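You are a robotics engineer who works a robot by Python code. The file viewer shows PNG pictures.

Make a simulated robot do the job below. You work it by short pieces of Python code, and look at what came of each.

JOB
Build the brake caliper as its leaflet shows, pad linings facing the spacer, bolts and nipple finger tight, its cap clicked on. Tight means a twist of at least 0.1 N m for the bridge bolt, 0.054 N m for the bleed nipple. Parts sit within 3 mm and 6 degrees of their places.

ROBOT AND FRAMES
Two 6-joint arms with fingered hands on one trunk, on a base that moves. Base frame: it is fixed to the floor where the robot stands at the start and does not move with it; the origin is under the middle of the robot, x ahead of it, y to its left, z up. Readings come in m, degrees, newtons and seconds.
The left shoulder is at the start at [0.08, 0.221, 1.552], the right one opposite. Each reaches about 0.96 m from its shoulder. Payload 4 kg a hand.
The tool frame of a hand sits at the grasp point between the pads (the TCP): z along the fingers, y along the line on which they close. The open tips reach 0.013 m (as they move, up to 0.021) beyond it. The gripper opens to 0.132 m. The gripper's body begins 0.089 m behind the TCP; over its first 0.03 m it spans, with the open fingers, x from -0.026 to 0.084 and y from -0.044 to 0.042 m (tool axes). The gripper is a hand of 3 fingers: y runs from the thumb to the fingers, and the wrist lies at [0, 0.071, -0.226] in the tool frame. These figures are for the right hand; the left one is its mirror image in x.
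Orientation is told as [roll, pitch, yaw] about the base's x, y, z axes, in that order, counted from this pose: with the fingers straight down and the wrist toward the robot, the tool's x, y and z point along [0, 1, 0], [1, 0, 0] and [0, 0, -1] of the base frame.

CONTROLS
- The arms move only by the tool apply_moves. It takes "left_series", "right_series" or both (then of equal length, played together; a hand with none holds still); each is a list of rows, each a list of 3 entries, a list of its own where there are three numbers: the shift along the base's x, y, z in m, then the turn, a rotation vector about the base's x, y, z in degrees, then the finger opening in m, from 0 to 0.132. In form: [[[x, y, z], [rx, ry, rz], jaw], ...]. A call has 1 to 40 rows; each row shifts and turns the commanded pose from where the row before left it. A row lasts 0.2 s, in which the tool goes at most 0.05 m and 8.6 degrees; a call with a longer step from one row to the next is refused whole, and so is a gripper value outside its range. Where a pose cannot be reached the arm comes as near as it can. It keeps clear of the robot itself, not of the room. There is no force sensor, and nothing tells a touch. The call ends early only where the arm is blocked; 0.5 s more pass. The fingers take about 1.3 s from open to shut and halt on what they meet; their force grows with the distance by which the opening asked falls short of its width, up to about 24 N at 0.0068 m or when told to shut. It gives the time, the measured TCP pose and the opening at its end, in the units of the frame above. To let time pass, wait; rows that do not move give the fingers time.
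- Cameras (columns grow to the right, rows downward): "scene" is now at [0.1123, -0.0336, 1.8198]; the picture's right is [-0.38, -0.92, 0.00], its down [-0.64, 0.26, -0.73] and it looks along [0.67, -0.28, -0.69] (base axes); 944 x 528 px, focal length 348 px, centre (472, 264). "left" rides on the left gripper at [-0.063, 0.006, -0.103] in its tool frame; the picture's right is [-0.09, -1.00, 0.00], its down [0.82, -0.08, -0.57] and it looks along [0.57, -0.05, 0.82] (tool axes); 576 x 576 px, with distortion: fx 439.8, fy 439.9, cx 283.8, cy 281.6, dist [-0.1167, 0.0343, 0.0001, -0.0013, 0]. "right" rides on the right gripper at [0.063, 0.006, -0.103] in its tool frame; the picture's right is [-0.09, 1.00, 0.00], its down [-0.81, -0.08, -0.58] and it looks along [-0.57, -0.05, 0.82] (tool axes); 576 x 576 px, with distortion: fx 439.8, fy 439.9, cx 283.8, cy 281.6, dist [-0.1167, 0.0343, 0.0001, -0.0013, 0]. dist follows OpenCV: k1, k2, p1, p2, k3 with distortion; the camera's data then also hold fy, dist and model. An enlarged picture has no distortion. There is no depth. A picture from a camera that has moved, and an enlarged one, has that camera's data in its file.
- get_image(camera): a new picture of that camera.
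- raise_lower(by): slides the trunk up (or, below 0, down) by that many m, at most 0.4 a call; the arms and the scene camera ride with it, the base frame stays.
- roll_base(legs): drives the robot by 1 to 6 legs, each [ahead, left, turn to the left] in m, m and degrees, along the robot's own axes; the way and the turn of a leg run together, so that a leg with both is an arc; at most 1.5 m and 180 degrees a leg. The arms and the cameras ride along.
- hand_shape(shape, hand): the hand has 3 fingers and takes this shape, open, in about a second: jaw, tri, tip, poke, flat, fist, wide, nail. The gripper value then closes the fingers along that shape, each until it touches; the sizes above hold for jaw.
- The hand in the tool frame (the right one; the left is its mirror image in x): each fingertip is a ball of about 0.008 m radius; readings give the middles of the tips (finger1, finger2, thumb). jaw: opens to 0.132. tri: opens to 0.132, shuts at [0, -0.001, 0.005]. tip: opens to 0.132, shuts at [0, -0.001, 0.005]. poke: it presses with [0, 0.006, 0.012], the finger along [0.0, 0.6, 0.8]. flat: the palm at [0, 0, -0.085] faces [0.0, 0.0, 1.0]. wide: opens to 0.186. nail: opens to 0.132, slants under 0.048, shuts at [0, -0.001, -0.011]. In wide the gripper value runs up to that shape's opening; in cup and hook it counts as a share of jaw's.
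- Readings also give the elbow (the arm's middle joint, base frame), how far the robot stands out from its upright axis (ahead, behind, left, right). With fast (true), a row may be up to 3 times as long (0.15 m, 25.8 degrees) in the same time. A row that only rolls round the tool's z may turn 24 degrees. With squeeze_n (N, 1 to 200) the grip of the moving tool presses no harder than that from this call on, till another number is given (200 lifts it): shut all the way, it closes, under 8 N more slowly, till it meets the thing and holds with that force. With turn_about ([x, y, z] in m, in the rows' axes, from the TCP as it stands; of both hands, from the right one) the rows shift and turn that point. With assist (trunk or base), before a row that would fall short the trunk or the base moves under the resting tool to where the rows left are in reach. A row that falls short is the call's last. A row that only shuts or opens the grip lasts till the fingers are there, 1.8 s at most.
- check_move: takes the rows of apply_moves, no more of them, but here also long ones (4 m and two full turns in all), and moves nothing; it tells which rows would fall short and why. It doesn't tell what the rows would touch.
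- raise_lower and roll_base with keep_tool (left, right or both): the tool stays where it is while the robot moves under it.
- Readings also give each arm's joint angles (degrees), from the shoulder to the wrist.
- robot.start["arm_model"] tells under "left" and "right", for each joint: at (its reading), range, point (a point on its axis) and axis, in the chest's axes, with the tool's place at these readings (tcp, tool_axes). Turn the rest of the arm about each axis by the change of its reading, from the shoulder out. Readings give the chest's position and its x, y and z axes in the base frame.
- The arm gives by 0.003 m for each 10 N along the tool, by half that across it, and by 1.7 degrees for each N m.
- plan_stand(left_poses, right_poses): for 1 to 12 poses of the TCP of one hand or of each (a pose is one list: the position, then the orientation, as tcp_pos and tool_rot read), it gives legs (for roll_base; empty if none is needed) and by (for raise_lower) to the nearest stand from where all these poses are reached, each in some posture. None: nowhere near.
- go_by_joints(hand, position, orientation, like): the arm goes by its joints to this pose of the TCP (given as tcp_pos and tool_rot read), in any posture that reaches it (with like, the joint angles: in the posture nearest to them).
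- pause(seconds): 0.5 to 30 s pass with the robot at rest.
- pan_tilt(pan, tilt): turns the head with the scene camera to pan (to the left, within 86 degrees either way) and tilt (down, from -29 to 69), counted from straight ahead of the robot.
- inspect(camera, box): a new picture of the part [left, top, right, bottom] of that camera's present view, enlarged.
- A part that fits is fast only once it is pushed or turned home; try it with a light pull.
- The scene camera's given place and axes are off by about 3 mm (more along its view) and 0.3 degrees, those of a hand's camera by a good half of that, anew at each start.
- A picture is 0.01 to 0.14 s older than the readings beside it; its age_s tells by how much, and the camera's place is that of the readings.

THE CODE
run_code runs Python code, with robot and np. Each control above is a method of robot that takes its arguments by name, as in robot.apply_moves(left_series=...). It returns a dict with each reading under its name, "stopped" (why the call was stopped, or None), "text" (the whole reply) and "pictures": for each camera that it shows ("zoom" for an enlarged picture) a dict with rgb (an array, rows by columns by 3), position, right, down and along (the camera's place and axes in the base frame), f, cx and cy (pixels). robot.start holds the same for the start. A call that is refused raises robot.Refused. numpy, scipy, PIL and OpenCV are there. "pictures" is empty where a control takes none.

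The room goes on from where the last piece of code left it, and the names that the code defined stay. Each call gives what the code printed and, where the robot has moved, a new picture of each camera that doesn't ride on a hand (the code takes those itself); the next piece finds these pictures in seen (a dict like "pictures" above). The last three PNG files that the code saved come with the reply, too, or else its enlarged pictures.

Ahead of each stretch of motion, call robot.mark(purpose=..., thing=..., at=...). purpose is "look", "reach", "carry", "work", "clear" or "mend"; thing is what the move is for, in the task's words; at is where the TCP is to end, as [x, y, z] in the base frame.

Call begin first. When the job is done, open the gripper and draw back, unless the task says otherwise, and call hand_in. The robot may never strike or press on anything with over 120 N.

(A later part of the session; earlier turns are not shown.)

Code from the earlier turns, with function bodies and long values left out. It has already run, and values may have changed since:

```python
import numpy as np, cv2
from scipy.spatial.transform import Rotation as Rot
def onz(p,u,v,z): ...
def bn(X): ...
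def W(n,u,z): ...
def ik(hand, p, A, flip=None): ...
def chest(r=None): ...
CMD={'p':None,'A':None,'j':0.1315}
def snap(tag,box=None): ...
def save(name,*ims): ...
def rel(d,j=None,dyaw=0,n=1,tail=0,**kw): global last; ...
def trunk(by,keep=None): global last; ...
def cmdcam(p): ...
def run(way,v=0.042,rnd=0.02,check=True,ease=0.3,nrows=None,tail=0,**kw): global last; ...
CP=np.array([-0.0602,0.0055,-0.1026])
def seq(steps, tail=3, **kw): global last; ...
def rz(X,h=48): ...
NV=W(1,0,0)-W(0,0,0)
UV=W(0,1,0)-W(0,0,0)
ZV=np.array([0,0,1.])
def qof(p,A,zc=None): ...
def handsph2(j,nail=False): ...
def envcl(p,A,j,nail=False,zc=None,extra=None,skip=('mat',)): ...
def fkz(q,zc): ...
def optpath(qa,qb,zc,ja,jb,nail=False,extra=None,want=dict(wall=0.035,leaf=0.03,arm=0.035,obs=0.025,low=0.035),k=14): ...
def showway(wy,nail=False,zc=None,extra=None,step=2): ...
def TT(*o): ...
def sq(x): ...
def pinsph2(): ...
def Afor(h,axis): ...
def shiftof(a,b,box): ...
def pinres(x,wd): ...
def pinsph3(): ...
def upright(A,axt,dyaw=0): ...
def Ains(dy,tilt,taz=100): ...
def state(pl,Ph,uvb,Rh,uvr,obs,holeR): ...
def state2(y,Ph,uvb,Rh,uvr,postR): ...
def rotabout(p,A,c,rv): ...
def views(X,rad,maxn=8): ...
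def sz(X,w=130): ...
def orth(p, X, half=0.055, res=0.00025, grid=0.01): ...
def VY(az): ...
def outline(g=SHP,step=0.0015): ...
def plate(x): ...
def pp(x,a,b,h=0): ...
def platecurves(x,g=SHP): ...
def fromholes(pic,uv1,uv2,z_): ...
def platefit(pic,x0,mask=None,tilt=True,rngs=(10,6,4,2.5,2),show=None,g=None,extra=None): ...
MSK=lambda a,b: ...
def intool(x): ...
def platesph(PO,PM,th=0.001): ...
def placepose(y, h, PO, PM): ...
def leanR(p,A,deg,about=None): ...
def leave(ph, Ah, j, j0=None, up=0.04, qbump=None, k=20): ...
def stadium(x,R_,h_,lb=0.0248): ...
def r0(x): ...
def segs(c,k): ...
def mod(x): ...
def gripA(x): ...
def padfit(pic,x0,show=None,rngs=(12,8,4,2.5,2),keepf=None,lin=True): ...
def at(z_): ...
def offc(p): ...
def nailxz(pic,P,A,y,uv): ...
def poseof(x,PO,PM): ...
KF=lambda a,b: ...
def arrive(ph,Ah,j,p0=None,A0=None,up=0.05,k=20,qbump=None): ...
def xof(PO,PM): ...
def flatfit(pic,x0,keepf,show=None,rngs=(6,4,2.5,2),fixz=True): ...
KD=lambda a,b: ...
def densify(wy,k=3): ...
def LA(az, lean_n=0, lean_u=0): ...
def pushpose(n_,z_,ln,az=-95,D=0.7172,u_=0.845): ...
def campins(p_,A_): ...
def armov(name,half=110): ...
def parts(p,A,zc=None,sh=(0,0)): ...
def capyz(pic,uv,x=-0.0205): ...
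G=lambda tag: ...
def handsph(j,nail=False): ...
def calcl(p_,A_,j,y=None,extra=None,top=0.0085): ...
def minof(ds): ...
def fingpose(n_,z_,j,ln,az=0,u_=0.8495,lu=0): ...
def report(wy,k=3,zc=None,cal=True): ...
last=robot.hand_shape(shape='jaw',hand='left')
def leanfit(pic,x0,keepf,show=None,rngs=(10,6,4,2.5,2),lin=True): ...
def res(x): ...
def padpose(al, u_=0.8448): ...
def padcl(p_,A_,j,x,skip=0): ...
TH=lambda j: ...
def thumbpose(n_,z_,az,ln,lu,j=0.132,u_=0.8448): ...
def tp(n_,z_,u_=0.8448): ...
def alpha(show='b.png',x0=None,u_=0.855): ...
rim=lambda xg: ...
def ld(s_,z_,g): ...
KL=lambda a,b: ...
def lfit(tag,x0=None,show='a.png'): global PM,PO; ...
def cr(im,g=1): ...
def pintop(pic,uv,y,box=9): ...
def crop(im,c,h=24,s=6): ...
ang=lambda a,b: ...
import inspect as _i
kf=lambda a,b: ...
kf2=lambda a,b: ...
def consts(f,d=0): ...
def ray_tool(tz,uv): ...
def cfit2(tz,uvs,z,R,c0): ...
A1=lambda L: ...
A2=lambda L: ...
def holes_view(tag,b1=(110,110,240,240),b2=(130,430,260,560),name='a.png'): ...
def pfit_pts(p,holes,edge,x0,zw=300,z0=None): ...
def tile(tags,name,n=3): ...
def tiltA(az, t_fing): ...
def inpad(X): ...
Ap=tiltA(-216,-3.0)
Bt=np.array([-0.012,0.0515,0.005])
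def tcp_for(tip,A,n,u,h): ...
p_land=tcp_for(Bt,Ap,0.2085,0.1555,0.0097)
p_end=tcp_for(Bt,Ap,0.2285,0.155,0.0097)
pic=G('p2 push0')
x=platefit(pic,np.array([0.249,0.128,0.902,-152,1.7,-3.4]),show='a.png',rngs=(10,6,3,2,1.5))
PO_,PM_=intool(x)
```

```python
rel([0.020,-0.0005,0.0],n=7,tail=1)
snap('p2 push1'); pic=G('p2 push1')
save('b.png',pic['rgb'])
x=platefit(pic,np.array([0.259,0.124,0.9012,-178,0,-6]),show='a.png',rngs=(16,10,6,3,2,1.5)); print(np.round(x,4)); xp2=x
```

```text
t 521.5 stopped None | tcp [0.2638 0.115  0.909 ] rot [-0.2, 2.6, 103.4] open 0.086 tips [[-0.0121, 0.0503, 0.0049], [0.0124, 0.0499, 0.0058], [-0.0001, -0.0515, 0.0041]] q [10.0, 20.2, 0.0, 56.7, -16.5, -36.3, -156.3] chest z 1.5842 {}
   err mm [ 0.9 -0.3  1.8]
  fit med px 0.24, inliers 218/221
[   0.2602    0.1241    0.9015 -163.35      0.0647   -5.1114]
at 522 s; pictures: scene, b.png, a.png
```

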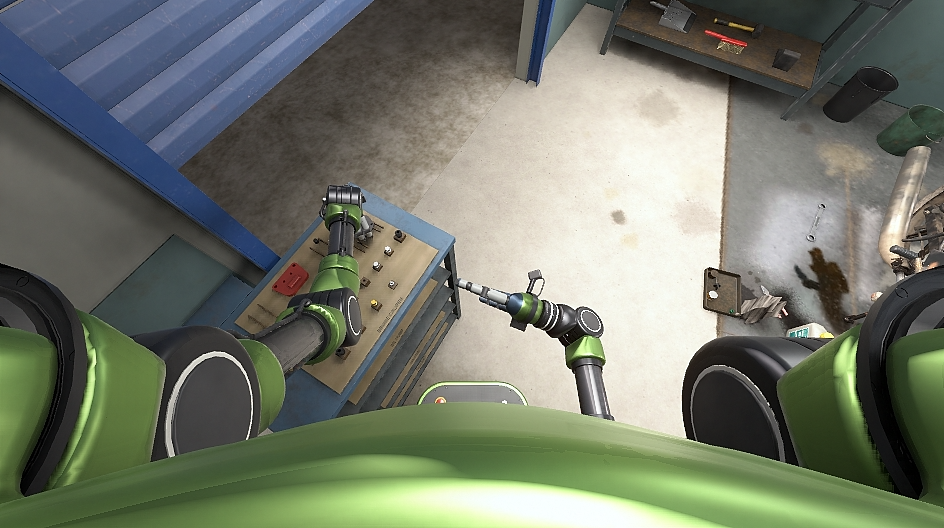

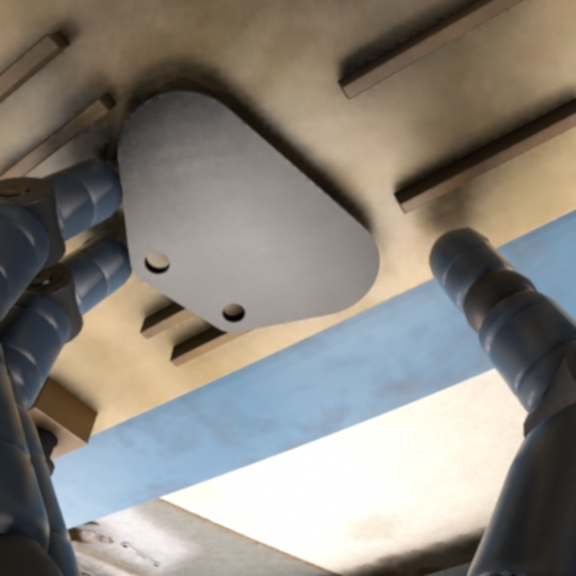

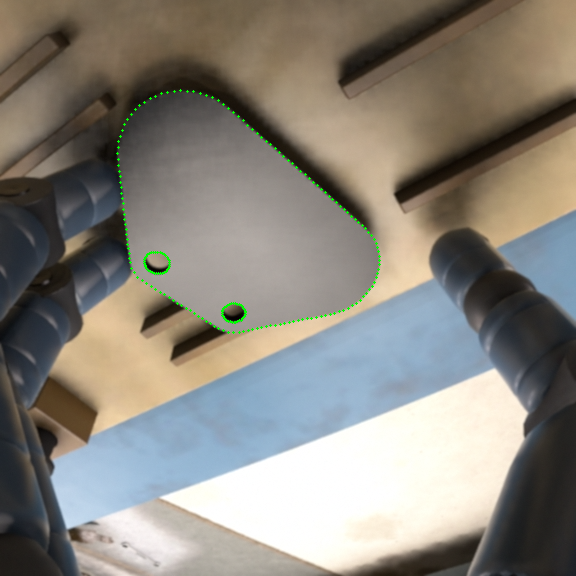

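```python
def rollA(A,deg): # tool +x side raised by deg
    R=Rot.from_rotvec(np.radians(deg)*A[:,1]).as_matrix()@A
    return R if (R[:,0]@ZV-A[:,0]@ZV)*deg>0 else Rot.from_rotvec(-np.radians(deg)*A[:,1]).as_matrix()@A
for az in (-228,-235,-240):
    for ro in (-8,0,8,14):
        A=rollA(tiltA(az,-3),ro); p=tcp_for(Bt,A,0.243,0.151,0.0097)
        print(az,ro,np.round(qof(p,A,1.585),0), np.round(bn(p+A@np.array([0.0117,0.0515,0.005])),4))
```

```text
-228 -8 [   8.   24.    0.   50.  -17.  -32. -167.] [0.2257 0.1352 0.8962]
-228 0 [  11.   23.    0.   52.   -1.  -32. -179.] [0.2254 0.1351 0.8995]
-228 8 [ 15.  23.   0.  51.  15. -32. 170.] [0.2254 0.1354 0.9028]
-228 14 [ 18.  24.   0.  50.  27. -33. 162.] [0.2257 0.1358 0.9052]
-235 -8 [  8.  22.   0.  52.  -8. -31. 179.] [0.2239 0.1374 0.8962]
-235 0 [ 12.  23.   0.  52.   9. -32. 168.] [0.2236 0.1374 0.8995]
-235 8 [ 15.  24.   0.  50.  24. -34. 157.] [0.2237 0.1377 0.9028]
-235 14 [ 18.  25.   0.  47.  34. -36. 150.] [0.224  0.1381 0.9052]
-240 -8 [  9.  22.   0.  53.  -1. -31. 169.] [0.2228 0.1391 0.8962]
-240 0 [ 12.  23.   0.  53.  15. -33. 158.] [0.2225 0.1392 0.8995]
-240 8 [ 16.  24.   0.  50.  29. -36. 149.] [0.2226 0.1394 0.9028]
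-240 14 [ 18.  26.   0.  46.  39. -39. 143.] [0.2229 0.1398 0.9052]
at 522 s; pictures: none, as the robot has not moved
```

```python
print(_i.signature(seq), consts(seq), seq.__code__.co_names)
A1_=tiltA(-216,0.8)
fm=np.array([0.2183,0.1452]); dirn=np.array([np.cos(np.radians(-36)),np.sin(np.radians(-36))])
def tcp_j(j,z): c=fm+dirn*(j/2+0.008); return W(c[0],c[1],z)
wy=[(tcp_j(0.074,0.9042),A1_,0.074),(tcp_j(0.062,0.9042),A1_,0.062)]
print([np.round(bn(w[0]),4) for w in wy], qof(wy[-1][0],A1_,1.585))
run(wy,v=0.01,rnd=0.002,nrows=6,ease=0.0,tail=2,squeeze_n=5)
snap('p2 push2'); pic=G('p2 push2')
save('b.png',pic['rgb'])
x=platefit(pic,np.array([0.2585,0.126,0.9012,-178,0,-6]),show='a.png',rngs=(16,10,6,3,2,1.5)); print(np.round(x,4)); xp2=x
```

```text
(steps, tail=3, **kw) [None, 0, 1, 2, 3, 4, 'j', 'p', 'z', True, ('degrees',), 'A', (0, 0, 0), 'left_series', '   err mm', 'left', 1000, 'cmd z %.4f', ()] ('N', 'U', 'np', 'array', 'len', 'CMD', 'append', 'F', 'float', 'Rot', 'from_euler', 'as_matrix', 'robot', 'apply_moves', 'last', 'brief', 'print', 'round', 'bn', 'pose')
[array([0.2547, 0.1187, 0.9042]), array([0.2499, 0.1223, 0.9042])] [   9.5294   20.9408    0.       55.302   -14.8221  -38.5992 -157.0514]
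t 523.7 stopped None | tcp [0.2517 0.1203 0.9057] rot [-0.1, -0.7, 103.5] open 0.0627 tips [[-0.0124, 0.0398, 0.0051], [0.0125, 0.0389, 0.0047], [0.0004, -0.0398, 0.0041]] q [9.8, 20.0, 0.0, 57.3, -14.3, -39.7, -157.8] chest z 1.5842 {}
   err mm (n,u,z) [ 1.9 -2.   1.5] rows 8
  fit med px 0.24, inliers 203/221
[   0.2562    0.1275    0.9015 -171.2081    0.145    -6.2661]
at 524 s; pictures: scene, b.png, a.png
```

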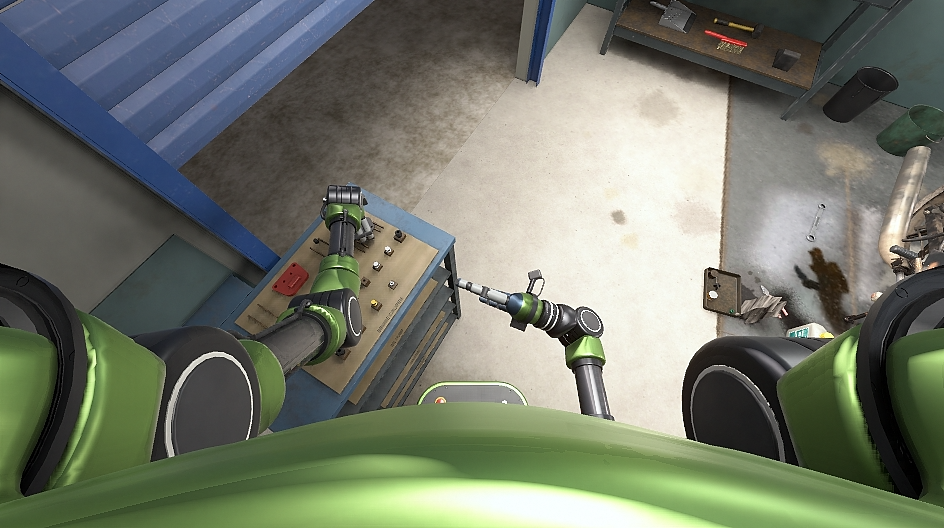

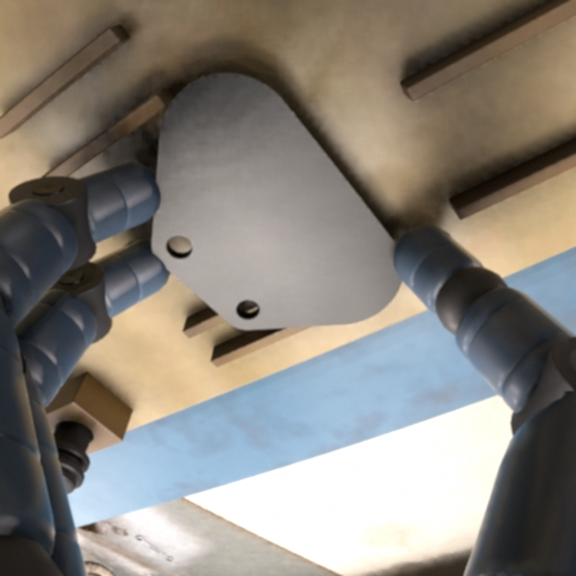

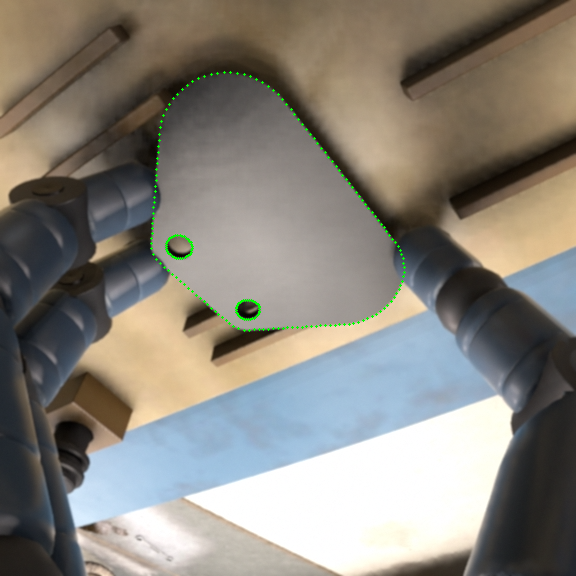

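```python
rel([-0.0050,0.0025,0.0],n=3,tail=2)
snap('p2 push3'); pic=G('p2 push3')
x=platefit(pic,np.array([0.2575,0.128,0.9012,-176,0,-6]),show='a.png',rngs=(12,8,5,3,2,1.5)); print(np.round(x,4)); xp2=x
PO_,PM_=intool(x); print(CP+(PO_-CP)*1.02)
```

```text
t 525.4 stopped None | tcp [0.2456 0.125  0.9054] rot [0.0, -0.5, 103.5] open 0.064 tips [[-0.0116, 0.0386, 0.0049], [0.0125, 0.0389, 0.0047], [0.0, -0.042, 0.004]] q [9.5, 18.8, 0.0, 59.2, -14.5, -40.3, -157.6] chest z 1.5842 {}
   err mm [0.8 0.2 1.2]
  fit med px 0.24, inliers 207/221
[   0.2542    0.1273    0.9008 -173.1545    0.223    -6.6077]
origin [-0.0075 -0.0061  0.0034] holes [0.0222 0.0056 0.0001] [0.0018 0.0245 0.0005] normal [-0.081 -0.068 -0.994] a [ 0.675  0.73  -0.105]
[-0.0065 -0.0063  0.0055]
at 525 s; pictures: scene, a.png
```

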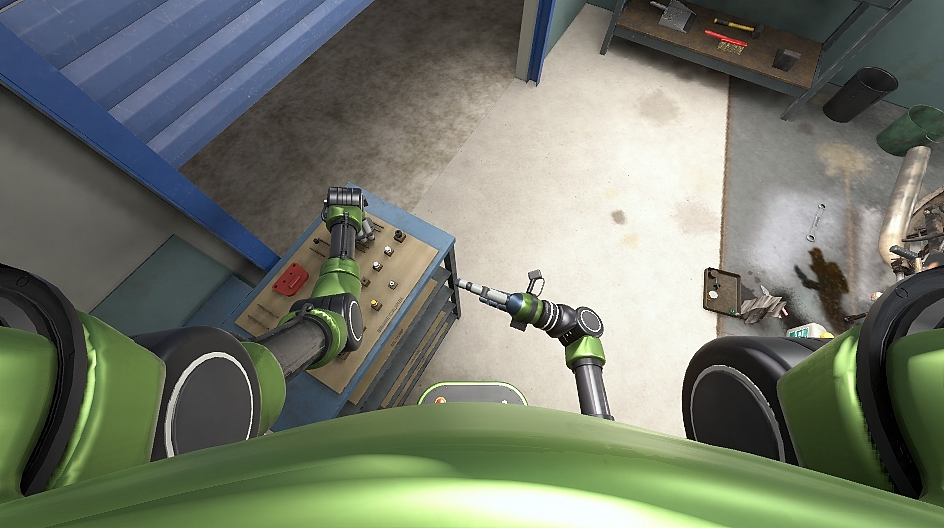

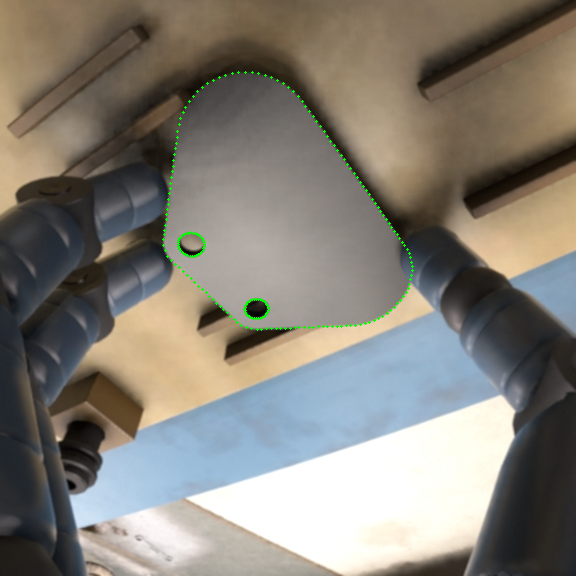

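```python
Ag=tiltA(-179,4.6); pg=W(0.2478,0.1283,0.9038)
b0=bn(CMD['p'])
robot.mark(purpose='reach',thing='second pad',at=[float(v) for v in pg])
run([(W(b0[0]+0.001,b0[1]-0.0005,0.908),CMD['A'],0.074),(W(0.246,0.125,0.922),tiltA(-210,1.5),0.074),(W(0.2485,0.128,0.921),tiltA(-185,4.0),0.069),(pg-Ag[:,2]*0.008,Ag,0.066)],v=0.02,rnd=0.006,tail=2,squeeze_n=18)
snap('p2 low2'); pic=G('p2 low2')
x=platefit(pic,xp2,show='a.png',rngs=(12,8,5,3,2,1.5)); print(np.round(x,4)); xp2=x
PO_,PM_=intool(x); print(CP+(PO_-CP)*1.02)
snap('p2 low2 z',[110,140,270,300]); save('b.png',G('p2 low2 z')['rgb'])
```

```text
t 528.9 stopped None | tcp [0.2489 0.1278 0.9126] rot [0.0, -4.9, 140.1] open 0.0668 tips [[-0.0119, 0.0421, 0.0051], [0.0126, 0.0418, 0.0053], [0.0, -0.042, 0.004]] q [7.6, 24.9, 0.0, 51.8, -32.8, -58.4, -113.8] chest z 1.5842 {}
   err mm (n,u,z) [ 0.4 -0.6  0.8] rows 17
  fit med px 0.25, inliers 217/221
[   0.2544    0.1267    0.9015 -173.4255    0.1551   -6.4762]
origin [ 0.0017 -0.0067  0.0098] holes [0.0183 0.0207 0.0087] [-0.0093  0.0234  0.0089] normal [-0.014 -0.032 -0.999] a [ 0.096  0.995 -0.033]
[ 0.003 -0.007  0.012]
at 529 s; pictures: scene, a.png, b.png
```

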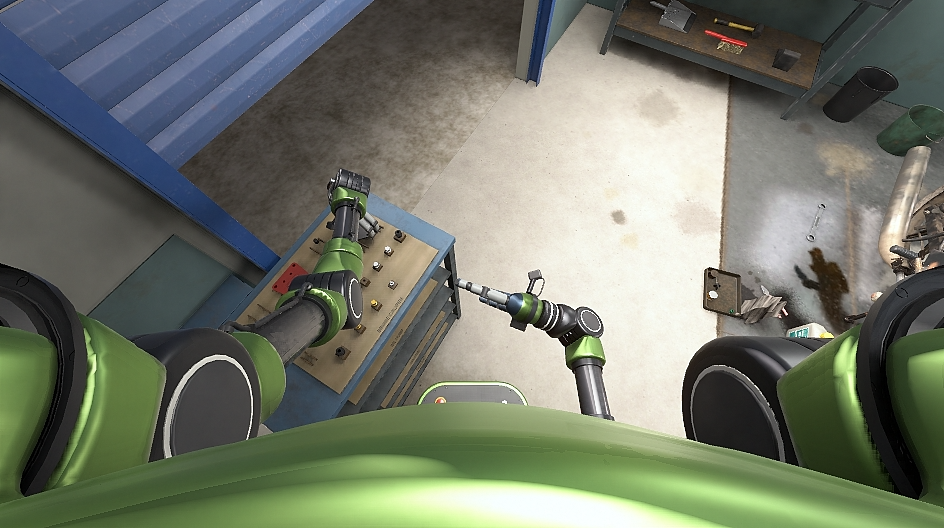

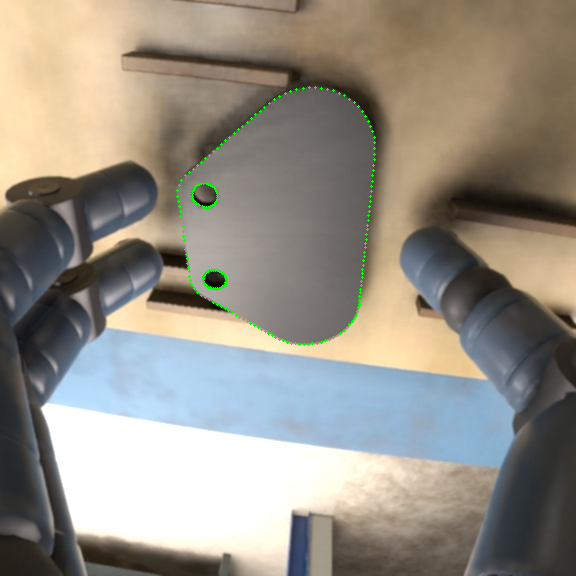

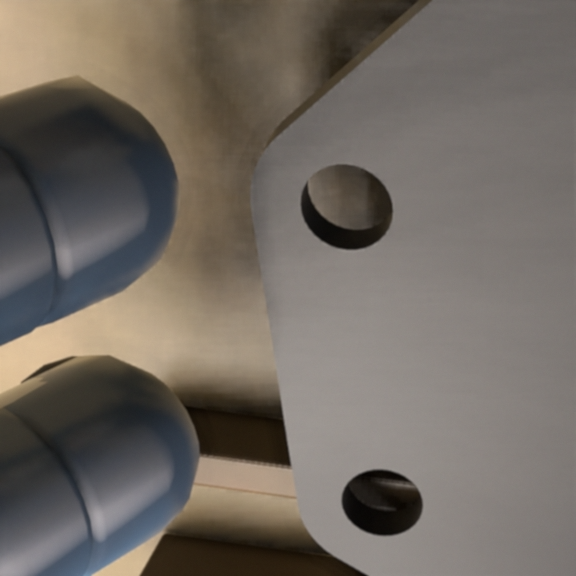

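```python
zc_=cmdcam(G('p2 low2 z'))
for zz in (0.899,0.8975):
    for uv in [(202,457),(288,467)]:
        X=onz(zc_,*uv,zz); print(zz,np.round(bn(X),4),np.round(CMD['A'].T@(X-CMD['p']),4))
print(np.round(bn(pg+Ag@np.array([0.0126,0.0418,0.0053])),4),np.round(bn(pg+Ag@np.array([0.0122,0.033,0.0053])),4))
pc=cmdcam(G('p2 low2'))
print(np.round(bn(onz(pc,453,215,0.899)),4),np.round(bn(pg+Ag@np.array([0,-0.042,0.004])),4))
```

```text
0.899 [0.2097 0.1077 0.899 ] [0.0199 0.0379 0.0159]
0.899 [0.2177 0.1079 0.899 ] [0.0199 0.0299 0.0152]
0.8975 [0.2092 0.1067 0.8975] [0.021  0.0383 0.0174]
0.8975 [0.2173 0.1068 0.8975] [0.0209 0.0303 0.0168]
[0.2059 0.115  0.9019] [0.2147 0.1155 0.9012]
[0.2943 0.139  0.899 ] [0.2893 0.129  0.8964]
at 529 s; pictures: none, as the robot has not moved
```

```python
d=pg-CMD['p']
rel([d@NV,d@UV,d[2]],n=3,tail=0)
rel([0,0,0],j=0.058,n=1,tail=0,squeeze_n=10)
rel([0,0,0],j=0.0,n=1,tail=1,squeeze_n=14)
snap('p2 closed2'); pic=G('p2 closed2')
x=platefit(pic,np.array([0.2565,0.126,0.9012,-178,0,-6]),show='a.png',rngs=(12,8,5,3,2,1.5)); print(np.round(x,4)); xp2=x
PO_,PM_=intool(x); PO_=CP+(PO_-CP)*1.02; print(PO_)
def depths(PO_,PM_):
    t=np.array(last['left_fingertips']); 
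    return np.round(np.array([PM_.T@(q-PO_) for q in t])*1000,1)
print(depths(PO_,PM_))
snap('p2 closed z',[130,140,290,300]); snap('p2 closed z2',[330,190,450,310]); save('b.png',G('p2 closed z')['rgb'],G('p2 closed z2')['rgb'])
```

```text
t 530.0 stopped None | tcp [0.2498 0.127  0.9045] rot [0.0, -4.5, 140.2] open 0.066 tips [[-0.0119, 0.0421, 0.0051], [0.0126, 0.0418, 0.0053], [0.0, -0.042, 0.004]] q [7.5, 25.6, 0.0, 49.4, -33.7, -56.9, -112.4] chest z 1.5838 {}
   err mm [ 2.  -1.3  0.7]
t 531.3 stopped None | tcp [0.2474 0.1272 0.9052] rot [0.0, -4.5, 140.2] open 0.058 tips [[-0.0109, 0.0364, 0.0047], [0.0122, 0.0384, 0.0059], [0.0003, -0.0382, 0.0039]] q [7.4, 25.5, 0.0, 49.5, -33.7, -57.0, -112.4] chest z 1.5838 {}
   err mm [-0.4 -1.1  1.4]
t 532.6 stopped None | tcp [0.2502 0.1267 0.9038] rot [0.0, -4.5, 140.2] open 0.0483 tips [[-0.0118, 0.0307, 0.0053], [0.0115, 0.0301, 0.0046], [0.0001, -0.0333, 0.0036]] q [7.5, 25.6, 0.0, 49.3, -33.7, -56.8, -112.3] chest z 1.5842 {}
   err mm [ 2.4 -1.6  0. ]
  fit med px 0.25, inliers 198/221
[   0.2583    0.1263    0.9012 -176.4899   -0.0957   -5.9659]
origin [ 0.0022 -0.0106  0.0018] holes [0.0173 0.0176 0.0011] [-0.0104  0.0188  0.0011] normal [-0.003 -0.024 -1.   ] a [ 0.044  0.999 -0.024]
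[ 0.0034 -0.011   0.0039]
[[ 40.9 -17.   -2.4]
 [ 41.3   6.3  -1.7]
 [-22.5  -2.4   0.8]]
at 533 s; pictures: scene, a.png, b.png
```

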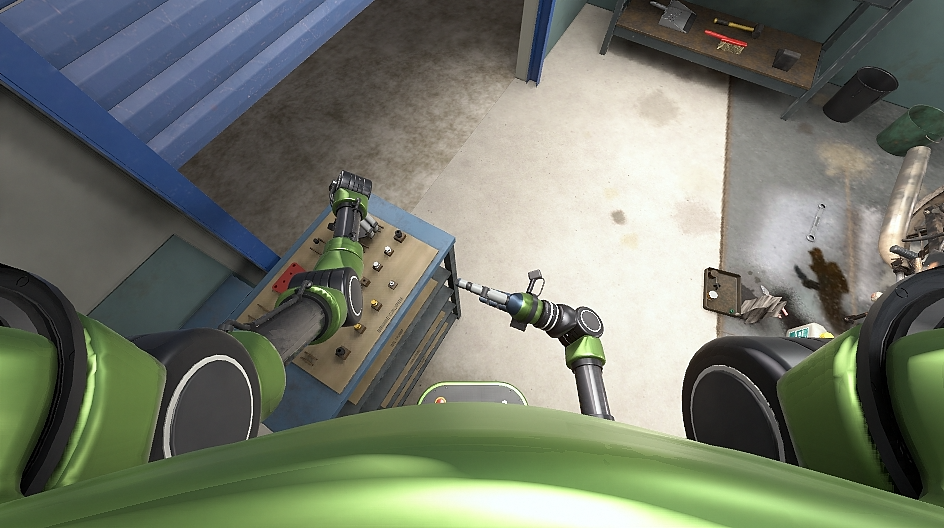

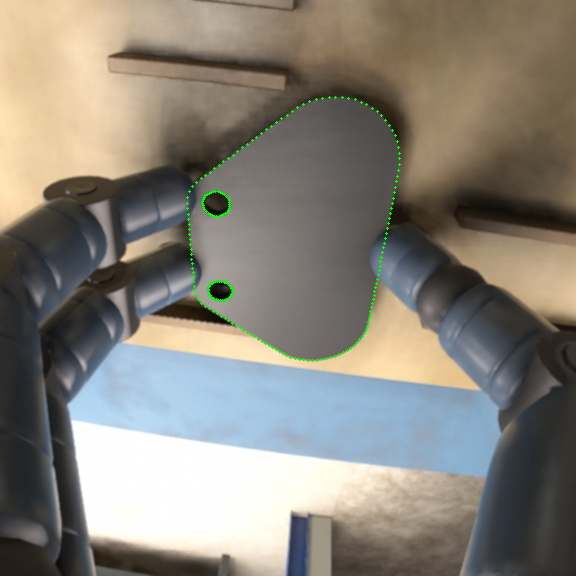

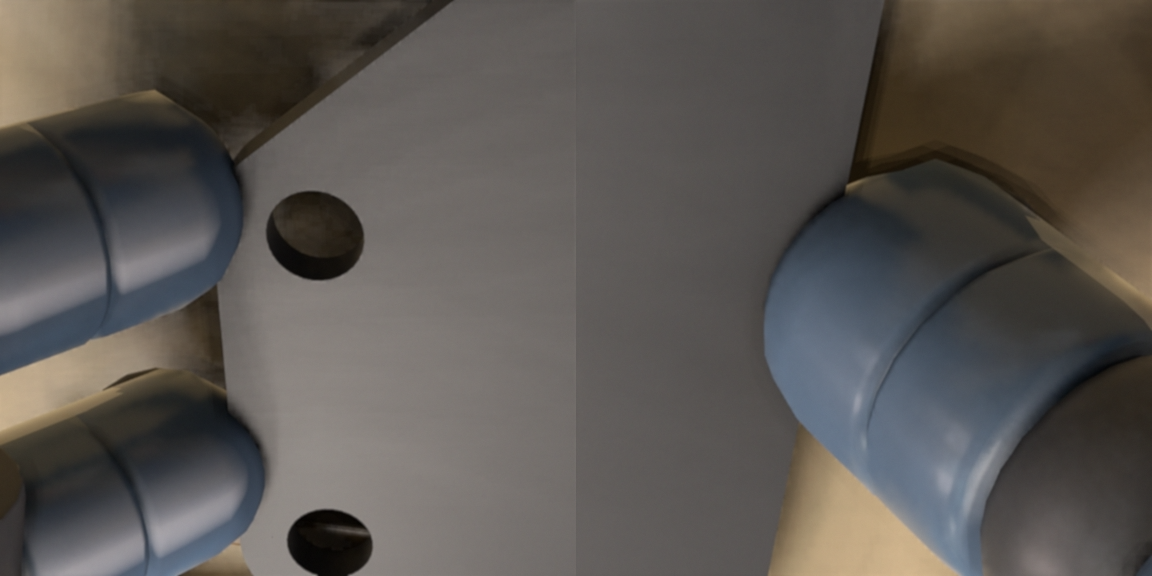

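```python
PO,PM=PO_,PM_
a=rz(W(0.22,0.34,0.895),h=75); save('a.png',a['rgb']); Rr=a
o=orth(cmdcam(G('flat again')),W(0.25,0.40,0.899),half=0.11,res=0.0004) if False else None
s=sz(W(0.22,0.34,0.895),w=110); save('b.png',s['rgb'])
pk=G('pad1 hover4'); save('c.png',pk['rgb'])
```

```text
at 533 s; pictures: a.png, b.png, c.png
```

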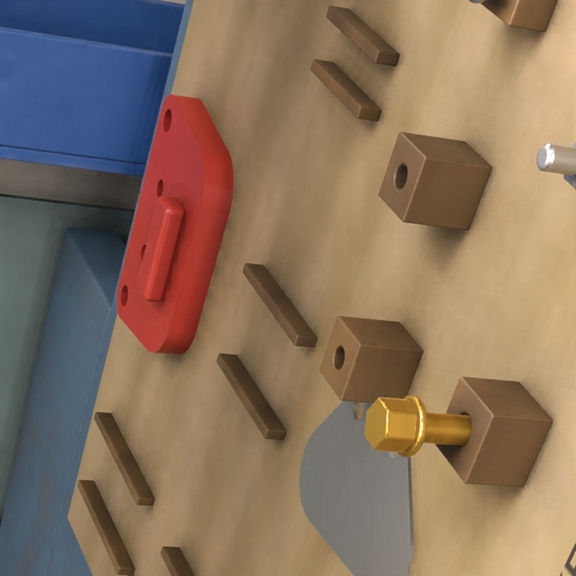

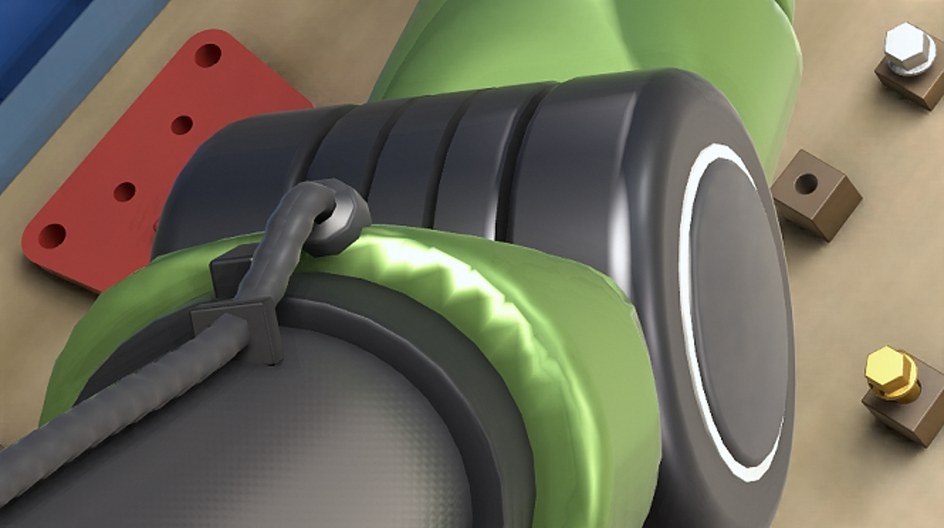

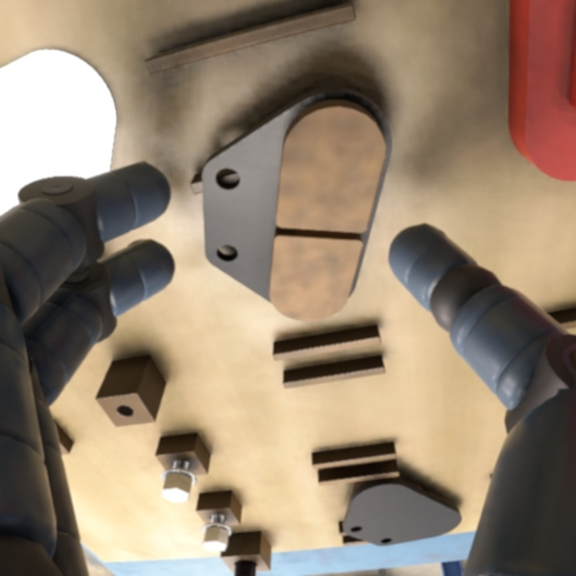

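```python
xt=np.array([0.228,0.3605,0.8898+0.017,-180,0,0])
pt,At=poseof(xt,PO,PM); print(bn(pt))
robot.mark(purpose='carry',thing='second pad',at=[float(v) for v in pt])
b0=bn(CMD['p'])
rel([0.001,0,0.016],n=3,tail=0,squeeze_n=16)
if 0.046<last['left_opening']<0.0505:
    run([(W(0.238,0.20,0.9215),At,0.0),(pt+ZV*0.008-UV*0.02,At,0.0),(pt+ZV*0.003,At,0.0)],v=0.032,rnd=0.01,tail=0)
snap('p2 over rails'); save('a.png',G('p2 over rails')['rgb'])
```

```text
[0.2171 0.3644 0.9104]
t 533.8 stopped None | tcp [0.2505 0.1288 0.9198] rot [0.0, -4.9, 140.2] open 0.0412 tips [[-0.0128, 0.0272, 0.0054], [0.0117, 0.0254, 0.005], [-0.0002, -0.0294, 0.0025]] q [7.5, 24.4, 0.0, 53.9, -32.3, -59.8, -114.7] chest z 1.5842 {}
   err mm [ 1.7  0.5 -0. ]
at 534 s; pictures: scene, a.png
```

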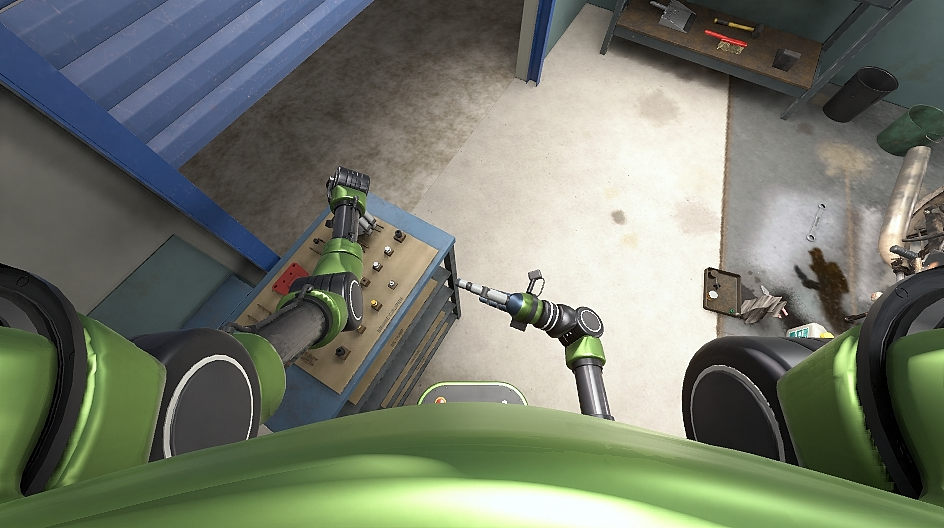

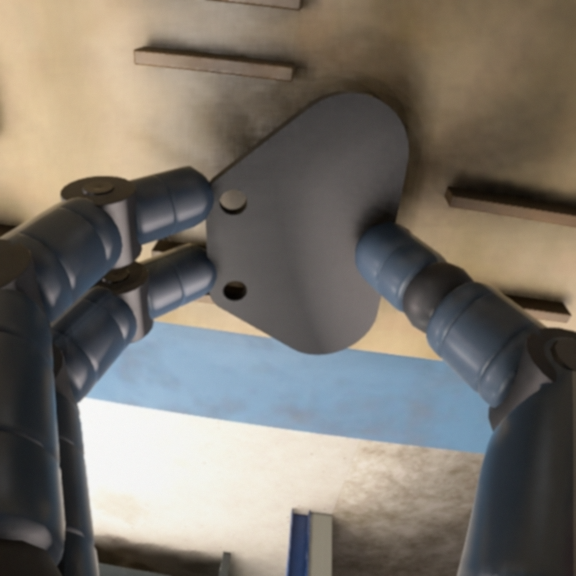

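```python
pic=G('p2 over rails'); pc=cmdcam(pic)
x,e=pfit_pts(pc,[(1,(234,290)),(-1,(233,202))],[(318,354),(290,346),(250,325),(215,303),(207,240),(225,173),(290,118),(325,97),(355,93),(390,108),(408,145),(403,195),(378,310),(355,342)],np.array([0.262,0.126,0.912,-178,0,-10]),zw=5)
print(np.round(x,4),e)
x=platefit(pic,x,show='a.png',rngs=(3,2,1.5)); print(np.round(x,4))
PO_,PM_=intool(x); PO_=CP+(PO_-CP)*1.02; print(depths(PO_,PM_))
xw=xof(PO_,PM_); print('lining front bottom z',pp(xw,-0.015,0.02,-0.009)[2],pp(xw,-0.015,-0.02,-0.009)[2])
```

```text
[   0.2625    0.1269    0.9129 -176.236     1.1466  -12.5727] 2.433815734319426
  fit med px 0.24, inliers 192/221
[   0.2625    0.1267    0.9128 -176.627     1.3606  -13.1734]
origin [ 0.0018 -0.0142  0.0059] holes [0.0168 0.0138 0.0012] [-0.011   0.015   0.0019] normal [-0.033 -0.148 -0.988] a [ 0.038  0.988 -0.149]
[[ 41.1 -17.5  -3. ]
 [ 40.3   7.1  -3.2]
 [-13.9  -2.5   7.8]]
lining front bottom z 0.8989098623011561 0.8979557108863114
at 534 s; pictures: a.png
```

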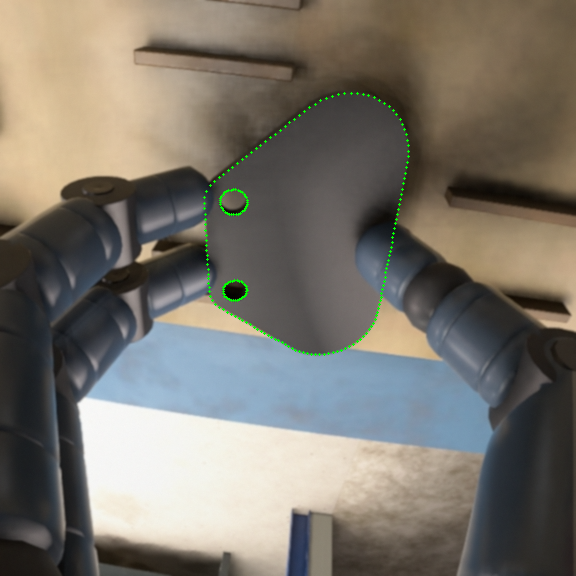

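```python
xa=x.copy()
snap('p2 hang2'); pic=G('p2 hang2')
x=platefit(pic,xa,show=None,rngs=(5,3,2,1.5)); print(np.round(x,4),np.round(x-xa,4))
PO_,PM_=intool(x); PO_=CP+(PO_-CP)*1.02; print(depths(PO_,PM_))
snap('p2 hang z',[320,180,440,300]); save('b.png',G('p2 hang z')['rgb'])
```

```text
fit med px 0.24, inliers 189/221
[   0.2625    0.1267    0.9128 -176.6205    1.329   -13.1284] [-0.     -0.      0.      0.0065 -0.0316  0.0451]
origin [ 0.0018 -0.0142  0.0059] holes [0.0168 0.0138 0.0012] [-0.011   0.015   0.0019] normal [-0.032 -0.147 -0.989] a [ 0.038  0.988 -0.148]
[[ 41.1 -17.5  -3. ]
 [ 40.3   7.   -3.2]
 [-14.   -2.5   7.7]]
at 534 s; pictures: b.png
```

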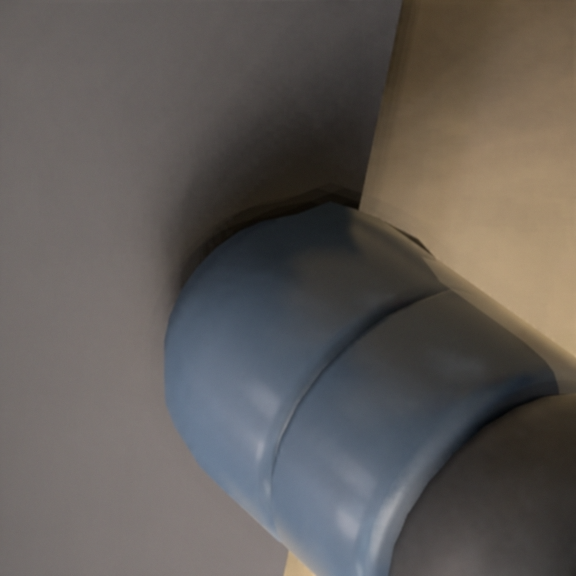

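```python
PO,PM=PO_,PM_
xt=np.array([0.228,0.3605,0.8898+0.017,-180,0,0])
pt,At=poseof(xt,PO,PM); print(bn(pt),parts(pt,At))
x1_=xt.copy(); x1_[:3]=[0.252,0.150,0.8898+0.0255]; x1_[5]=-4; p1_,A1_=poseof(x1_,PO,PM)
x2_=xt.copy(); x2_[:3]=[0.238,0.225,0.8898+0.0245]; p2_,A2_=poseof(x2_,PO,PM)
robot.mark(purpose='carry',thing='second pad',at=[float(v) for v in pt])
run([(p1_,A1_,0.0),(p2_,A2_,0.0),(pt+ZV*0.006-UV*0.02,At,0.0),(pt+ZV*0.002,At,0.0)],v=0.024,rnd=0.012,tail=0)
snap('p2 over rails2'); save('a.png',G('p2 over rails2')['rgb'])
```

```text
[0.2125 0.3639 0.9127] {'fore': np.float64(0.24513087622555593), 'wr': np.float64(0.2724314094920389), 'hand': np.float64(0.2791536801335217), 'q6': np.float64(47.385823314097095), 'D': np.float64(0.5417936458646241)}
t 537.3 stopped None | tcp [0.2131 0.3636 0.9155] rot [-2.2, 8.3, 136.9] open 0.041 tips [[-0.0128, 0.0272, 0.0054], [0.0117, 0.0254, 0.005], [-0.0002, -0.0294, 0.0025]] q [22.0, -12.7, 0.0, 95.3, -38.2, -47.8, -127.9] chest z 1.5837 {}
   err mm (n,u,z) [ 0.6 -0.3  0.8] rows 15
at 537 s; pictures: scene, a.png
```

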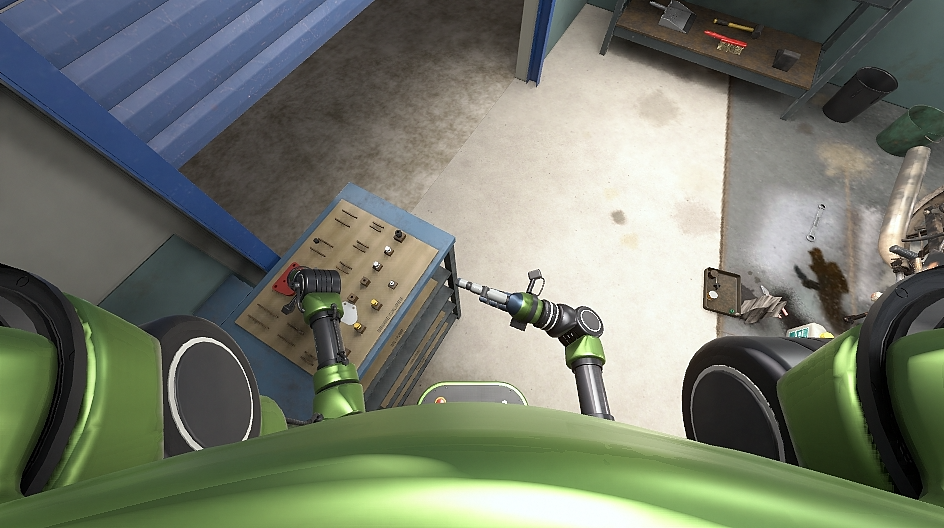

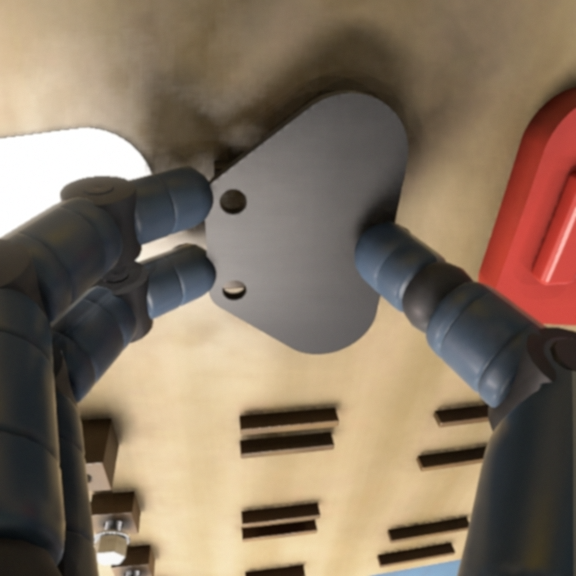

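```python
rel([0,0,-0.0022],n=1,tail=0)
rel([0,0,0],j=0.062,n=1,tail=1)
snap('p2 on rails'); pic=G('p2 on rails')
x=platefit(pic,np.array([0.228,0.3605,0.9085,-180,0,0]),show='a.png',rngs=(10,6,3,2,1.5)); print(np.round(x,4)); xp2=x
```

```text
t 537.9 stopped None | tcp [0.2134 0.3641 0.9124] rot [-2.3, 8.3, 136.9] open 0.041 tips [[-0.0128, 0.0272, 0.0054], [0.0117, 0.0254, 0.005], [-0.0002, -0.0294, 0.0025]] q [22.0, -12.7, 0.0, 95.0, -38.3, -47.6, -127.6] chest z 1.5837 {}
   err mm [ 0.8  0.2 -0.1]
t 539.2 stopped None | tcp [0.2133 0.3642 0.9127] rot [-2.3, 8.3, 136.9] open 0.0609 tips [[-0.0119, 0.0389, 0.0047], [0.0122, 0.038, 0.005], [-0.0008, -0.0397, 0.0038]] q [22.0, -12.7, 0.0, 95.0, -38.4, -47.6, -127.6] chest z 1.5837 {}
   err mm [0.8 0.3 0.2]
  fit med px 0.24, inliers 214/221
[   0.2286    0.3621    0.9073 -180.0777   -0.1173   -0.0185]
at 539 s; pictures: scene, a.png
```

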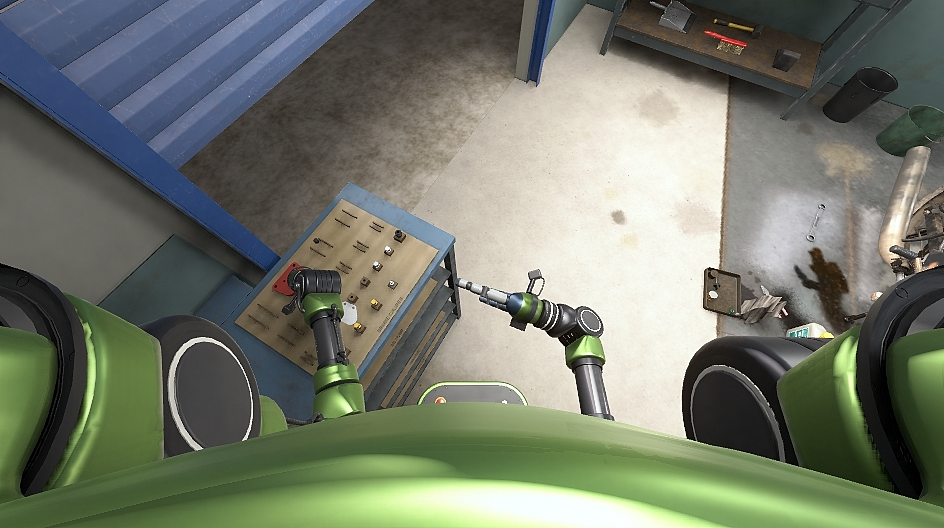

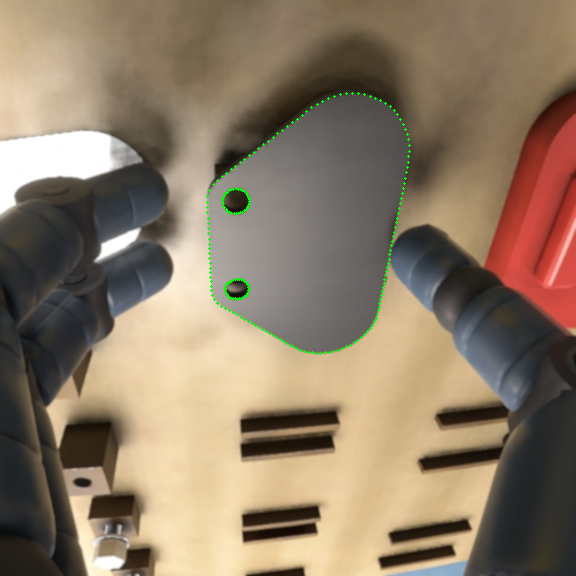

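```python
Ag=LA(-90); pg=W(0.2286,0.3620,0.9053)
b0=bn(CMD['p'])
robot.mark(purpose='reach',thing='second pad',at=[float(v) for v in pg])
wy=[(W(b0[0]+0.003,b0[1],0.931),tiltA(-176,-6),0.068),(W(0.225,0.362,0.931),tiltA(-115,-1),0.084),(pg+ZV*0.019,Ag,0.089),(pg+ZV*0.008,Ag,0.089)]
print([ (round(parts(p,A)['q6']),) for p,A,j in wy])
run(wy,v=0.025,rnd=0.006,tail=1)
snap('p2 long hov'); pic=G('p2 long hov')
x=platefit(pic,xp2,show='a.png',rngs=(10,6,3,2,1.5)); print(np.round(x,4)); xp2=x
PO_,PM_=intool(x); PO_=CP+(PO_-CP)*1.02; print(depths(PO_,PM_))
```

```text
[(54,), (96,), (108,), (106,)]
t 545.6 stopped None | tcp [0.2295 0.3621 0.9132] rot [-0.1, -0.4, -130.9] open 0.0877 tips [[-0.0113, 0.0524, 0.0043], [0.0119, 0.0518, 0.0047], [0.0, -0.0533, 0.0044]] q [24.7, 7.8, 0.0, 75.6, -33.0, -105.9, -57.8] chest z 1.5836 {}
   err mm (n,u,z) [ 0.9  0.1 -0.1] rows 31
  fit med px 0.23, inliers 219/221
[   0.2295    0.3604    0.9085 -180.1345   -0.2323   -0.4107]
origin [0.0009 0.0016 0.0048] holes [-0.0281  0.0155  0.0047] [-0.028  -0.0123  0.0045] normal [ 0.007  0.004 -1.   ] a [-1.    -0.002 -0.007]
[[ 13.3  50.9   2.8]
 [ -9.9  50.2   2.5]
 [  2.2 -54.9   2.3]]
at 546 s; pictures: scene, a.png
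```

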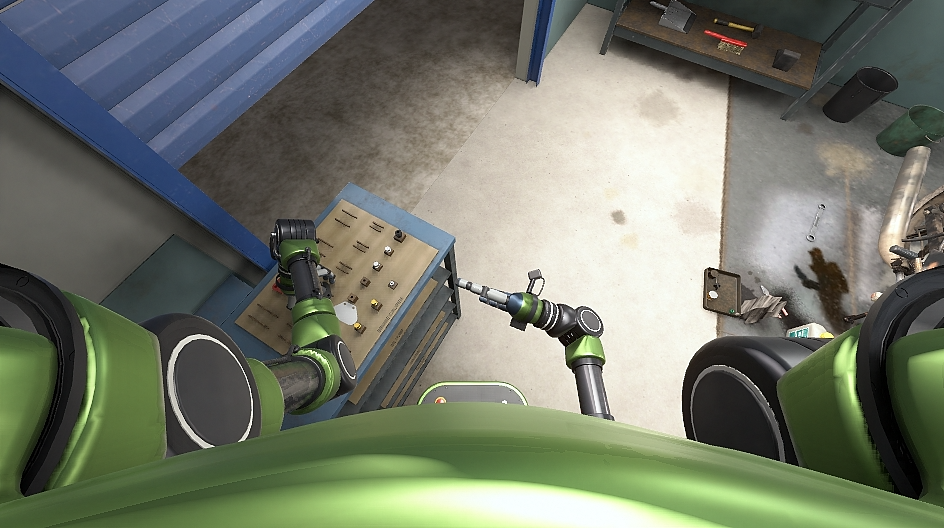

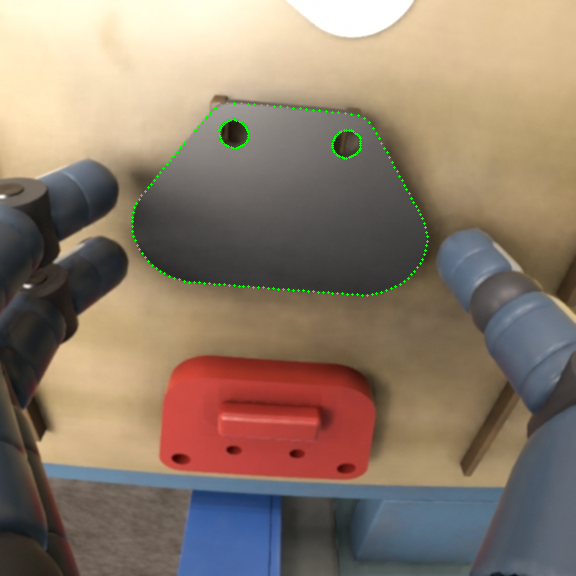

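```python
rel([0.0016,-0.0005,-0.0065],n=2,tail=0)
rel([0,0,0],j=0.0,n=1,tail=1,squeeze_n=14)
snap('p2 long closed'); pic=G('p2 long closed')
x=platefit(pic,xp2,show='a.png',rngs=(10,6,3,2,1.5)); print(np.round(x,4))
PO_,PM_=intool(x); PO_=CP+(PO_-CP)*1.02; print(depths(PO_,PM_)); print(PO_)
```

```text
t 546.4 stopped None | tcp [0.2304 0.3594 0.9065] rot [-0.1, -0.4, -130.9] open 0.0877 tips [[-0.0113, 0.0524, 0.0043], [0.0119, 0.0518, 0.0047], [0.0, -0.0533, 0.0044]] q [24.7, 8.3, 0.0, 73.8, -32.8, -104.8, -57.0] chest z 1.5836 {}
   err mm [ 0.2 -2.1 -0.3]
t 547.7 stopped None | tcp [0.2304 0.3596 0.9063] rot [-0.1, -0.4, -130.9] open 0.0734 tips [[-0.0122, 0.0446, 0.0052], [0.0118, 0.0448, 0.0049], [0.0006, -0.0456, 0.0041]] q [24.7, 8.2, 0.0, 73.8, -32.8, -104.8, -57.0] chest z 1.5836 {}
   err mm [ 0.2 -1.9 -0.5]
  fit med px 0.23, inliers 201/221
[   0.2298    0.3588    0.9091 -180.1769   -0.545    -0.4658]
origin [-0.0004  0.0027 -0.0023] holes [-0.0293  0.0165 -0.0024] [-0.0292 -0.0113 -0.0027] normal [ 0.008  0.01  -1.   ] a [-1.    -0.003 -0.008]
[[ 12.9  42.1  -5.2]
 [-11.1  42.2  -4.7]
 [  0.4 -48.2  -4.9]]
[ 0.0008  0.0026 -0.0003]
at 548 s; pictures: scene, a.png
```

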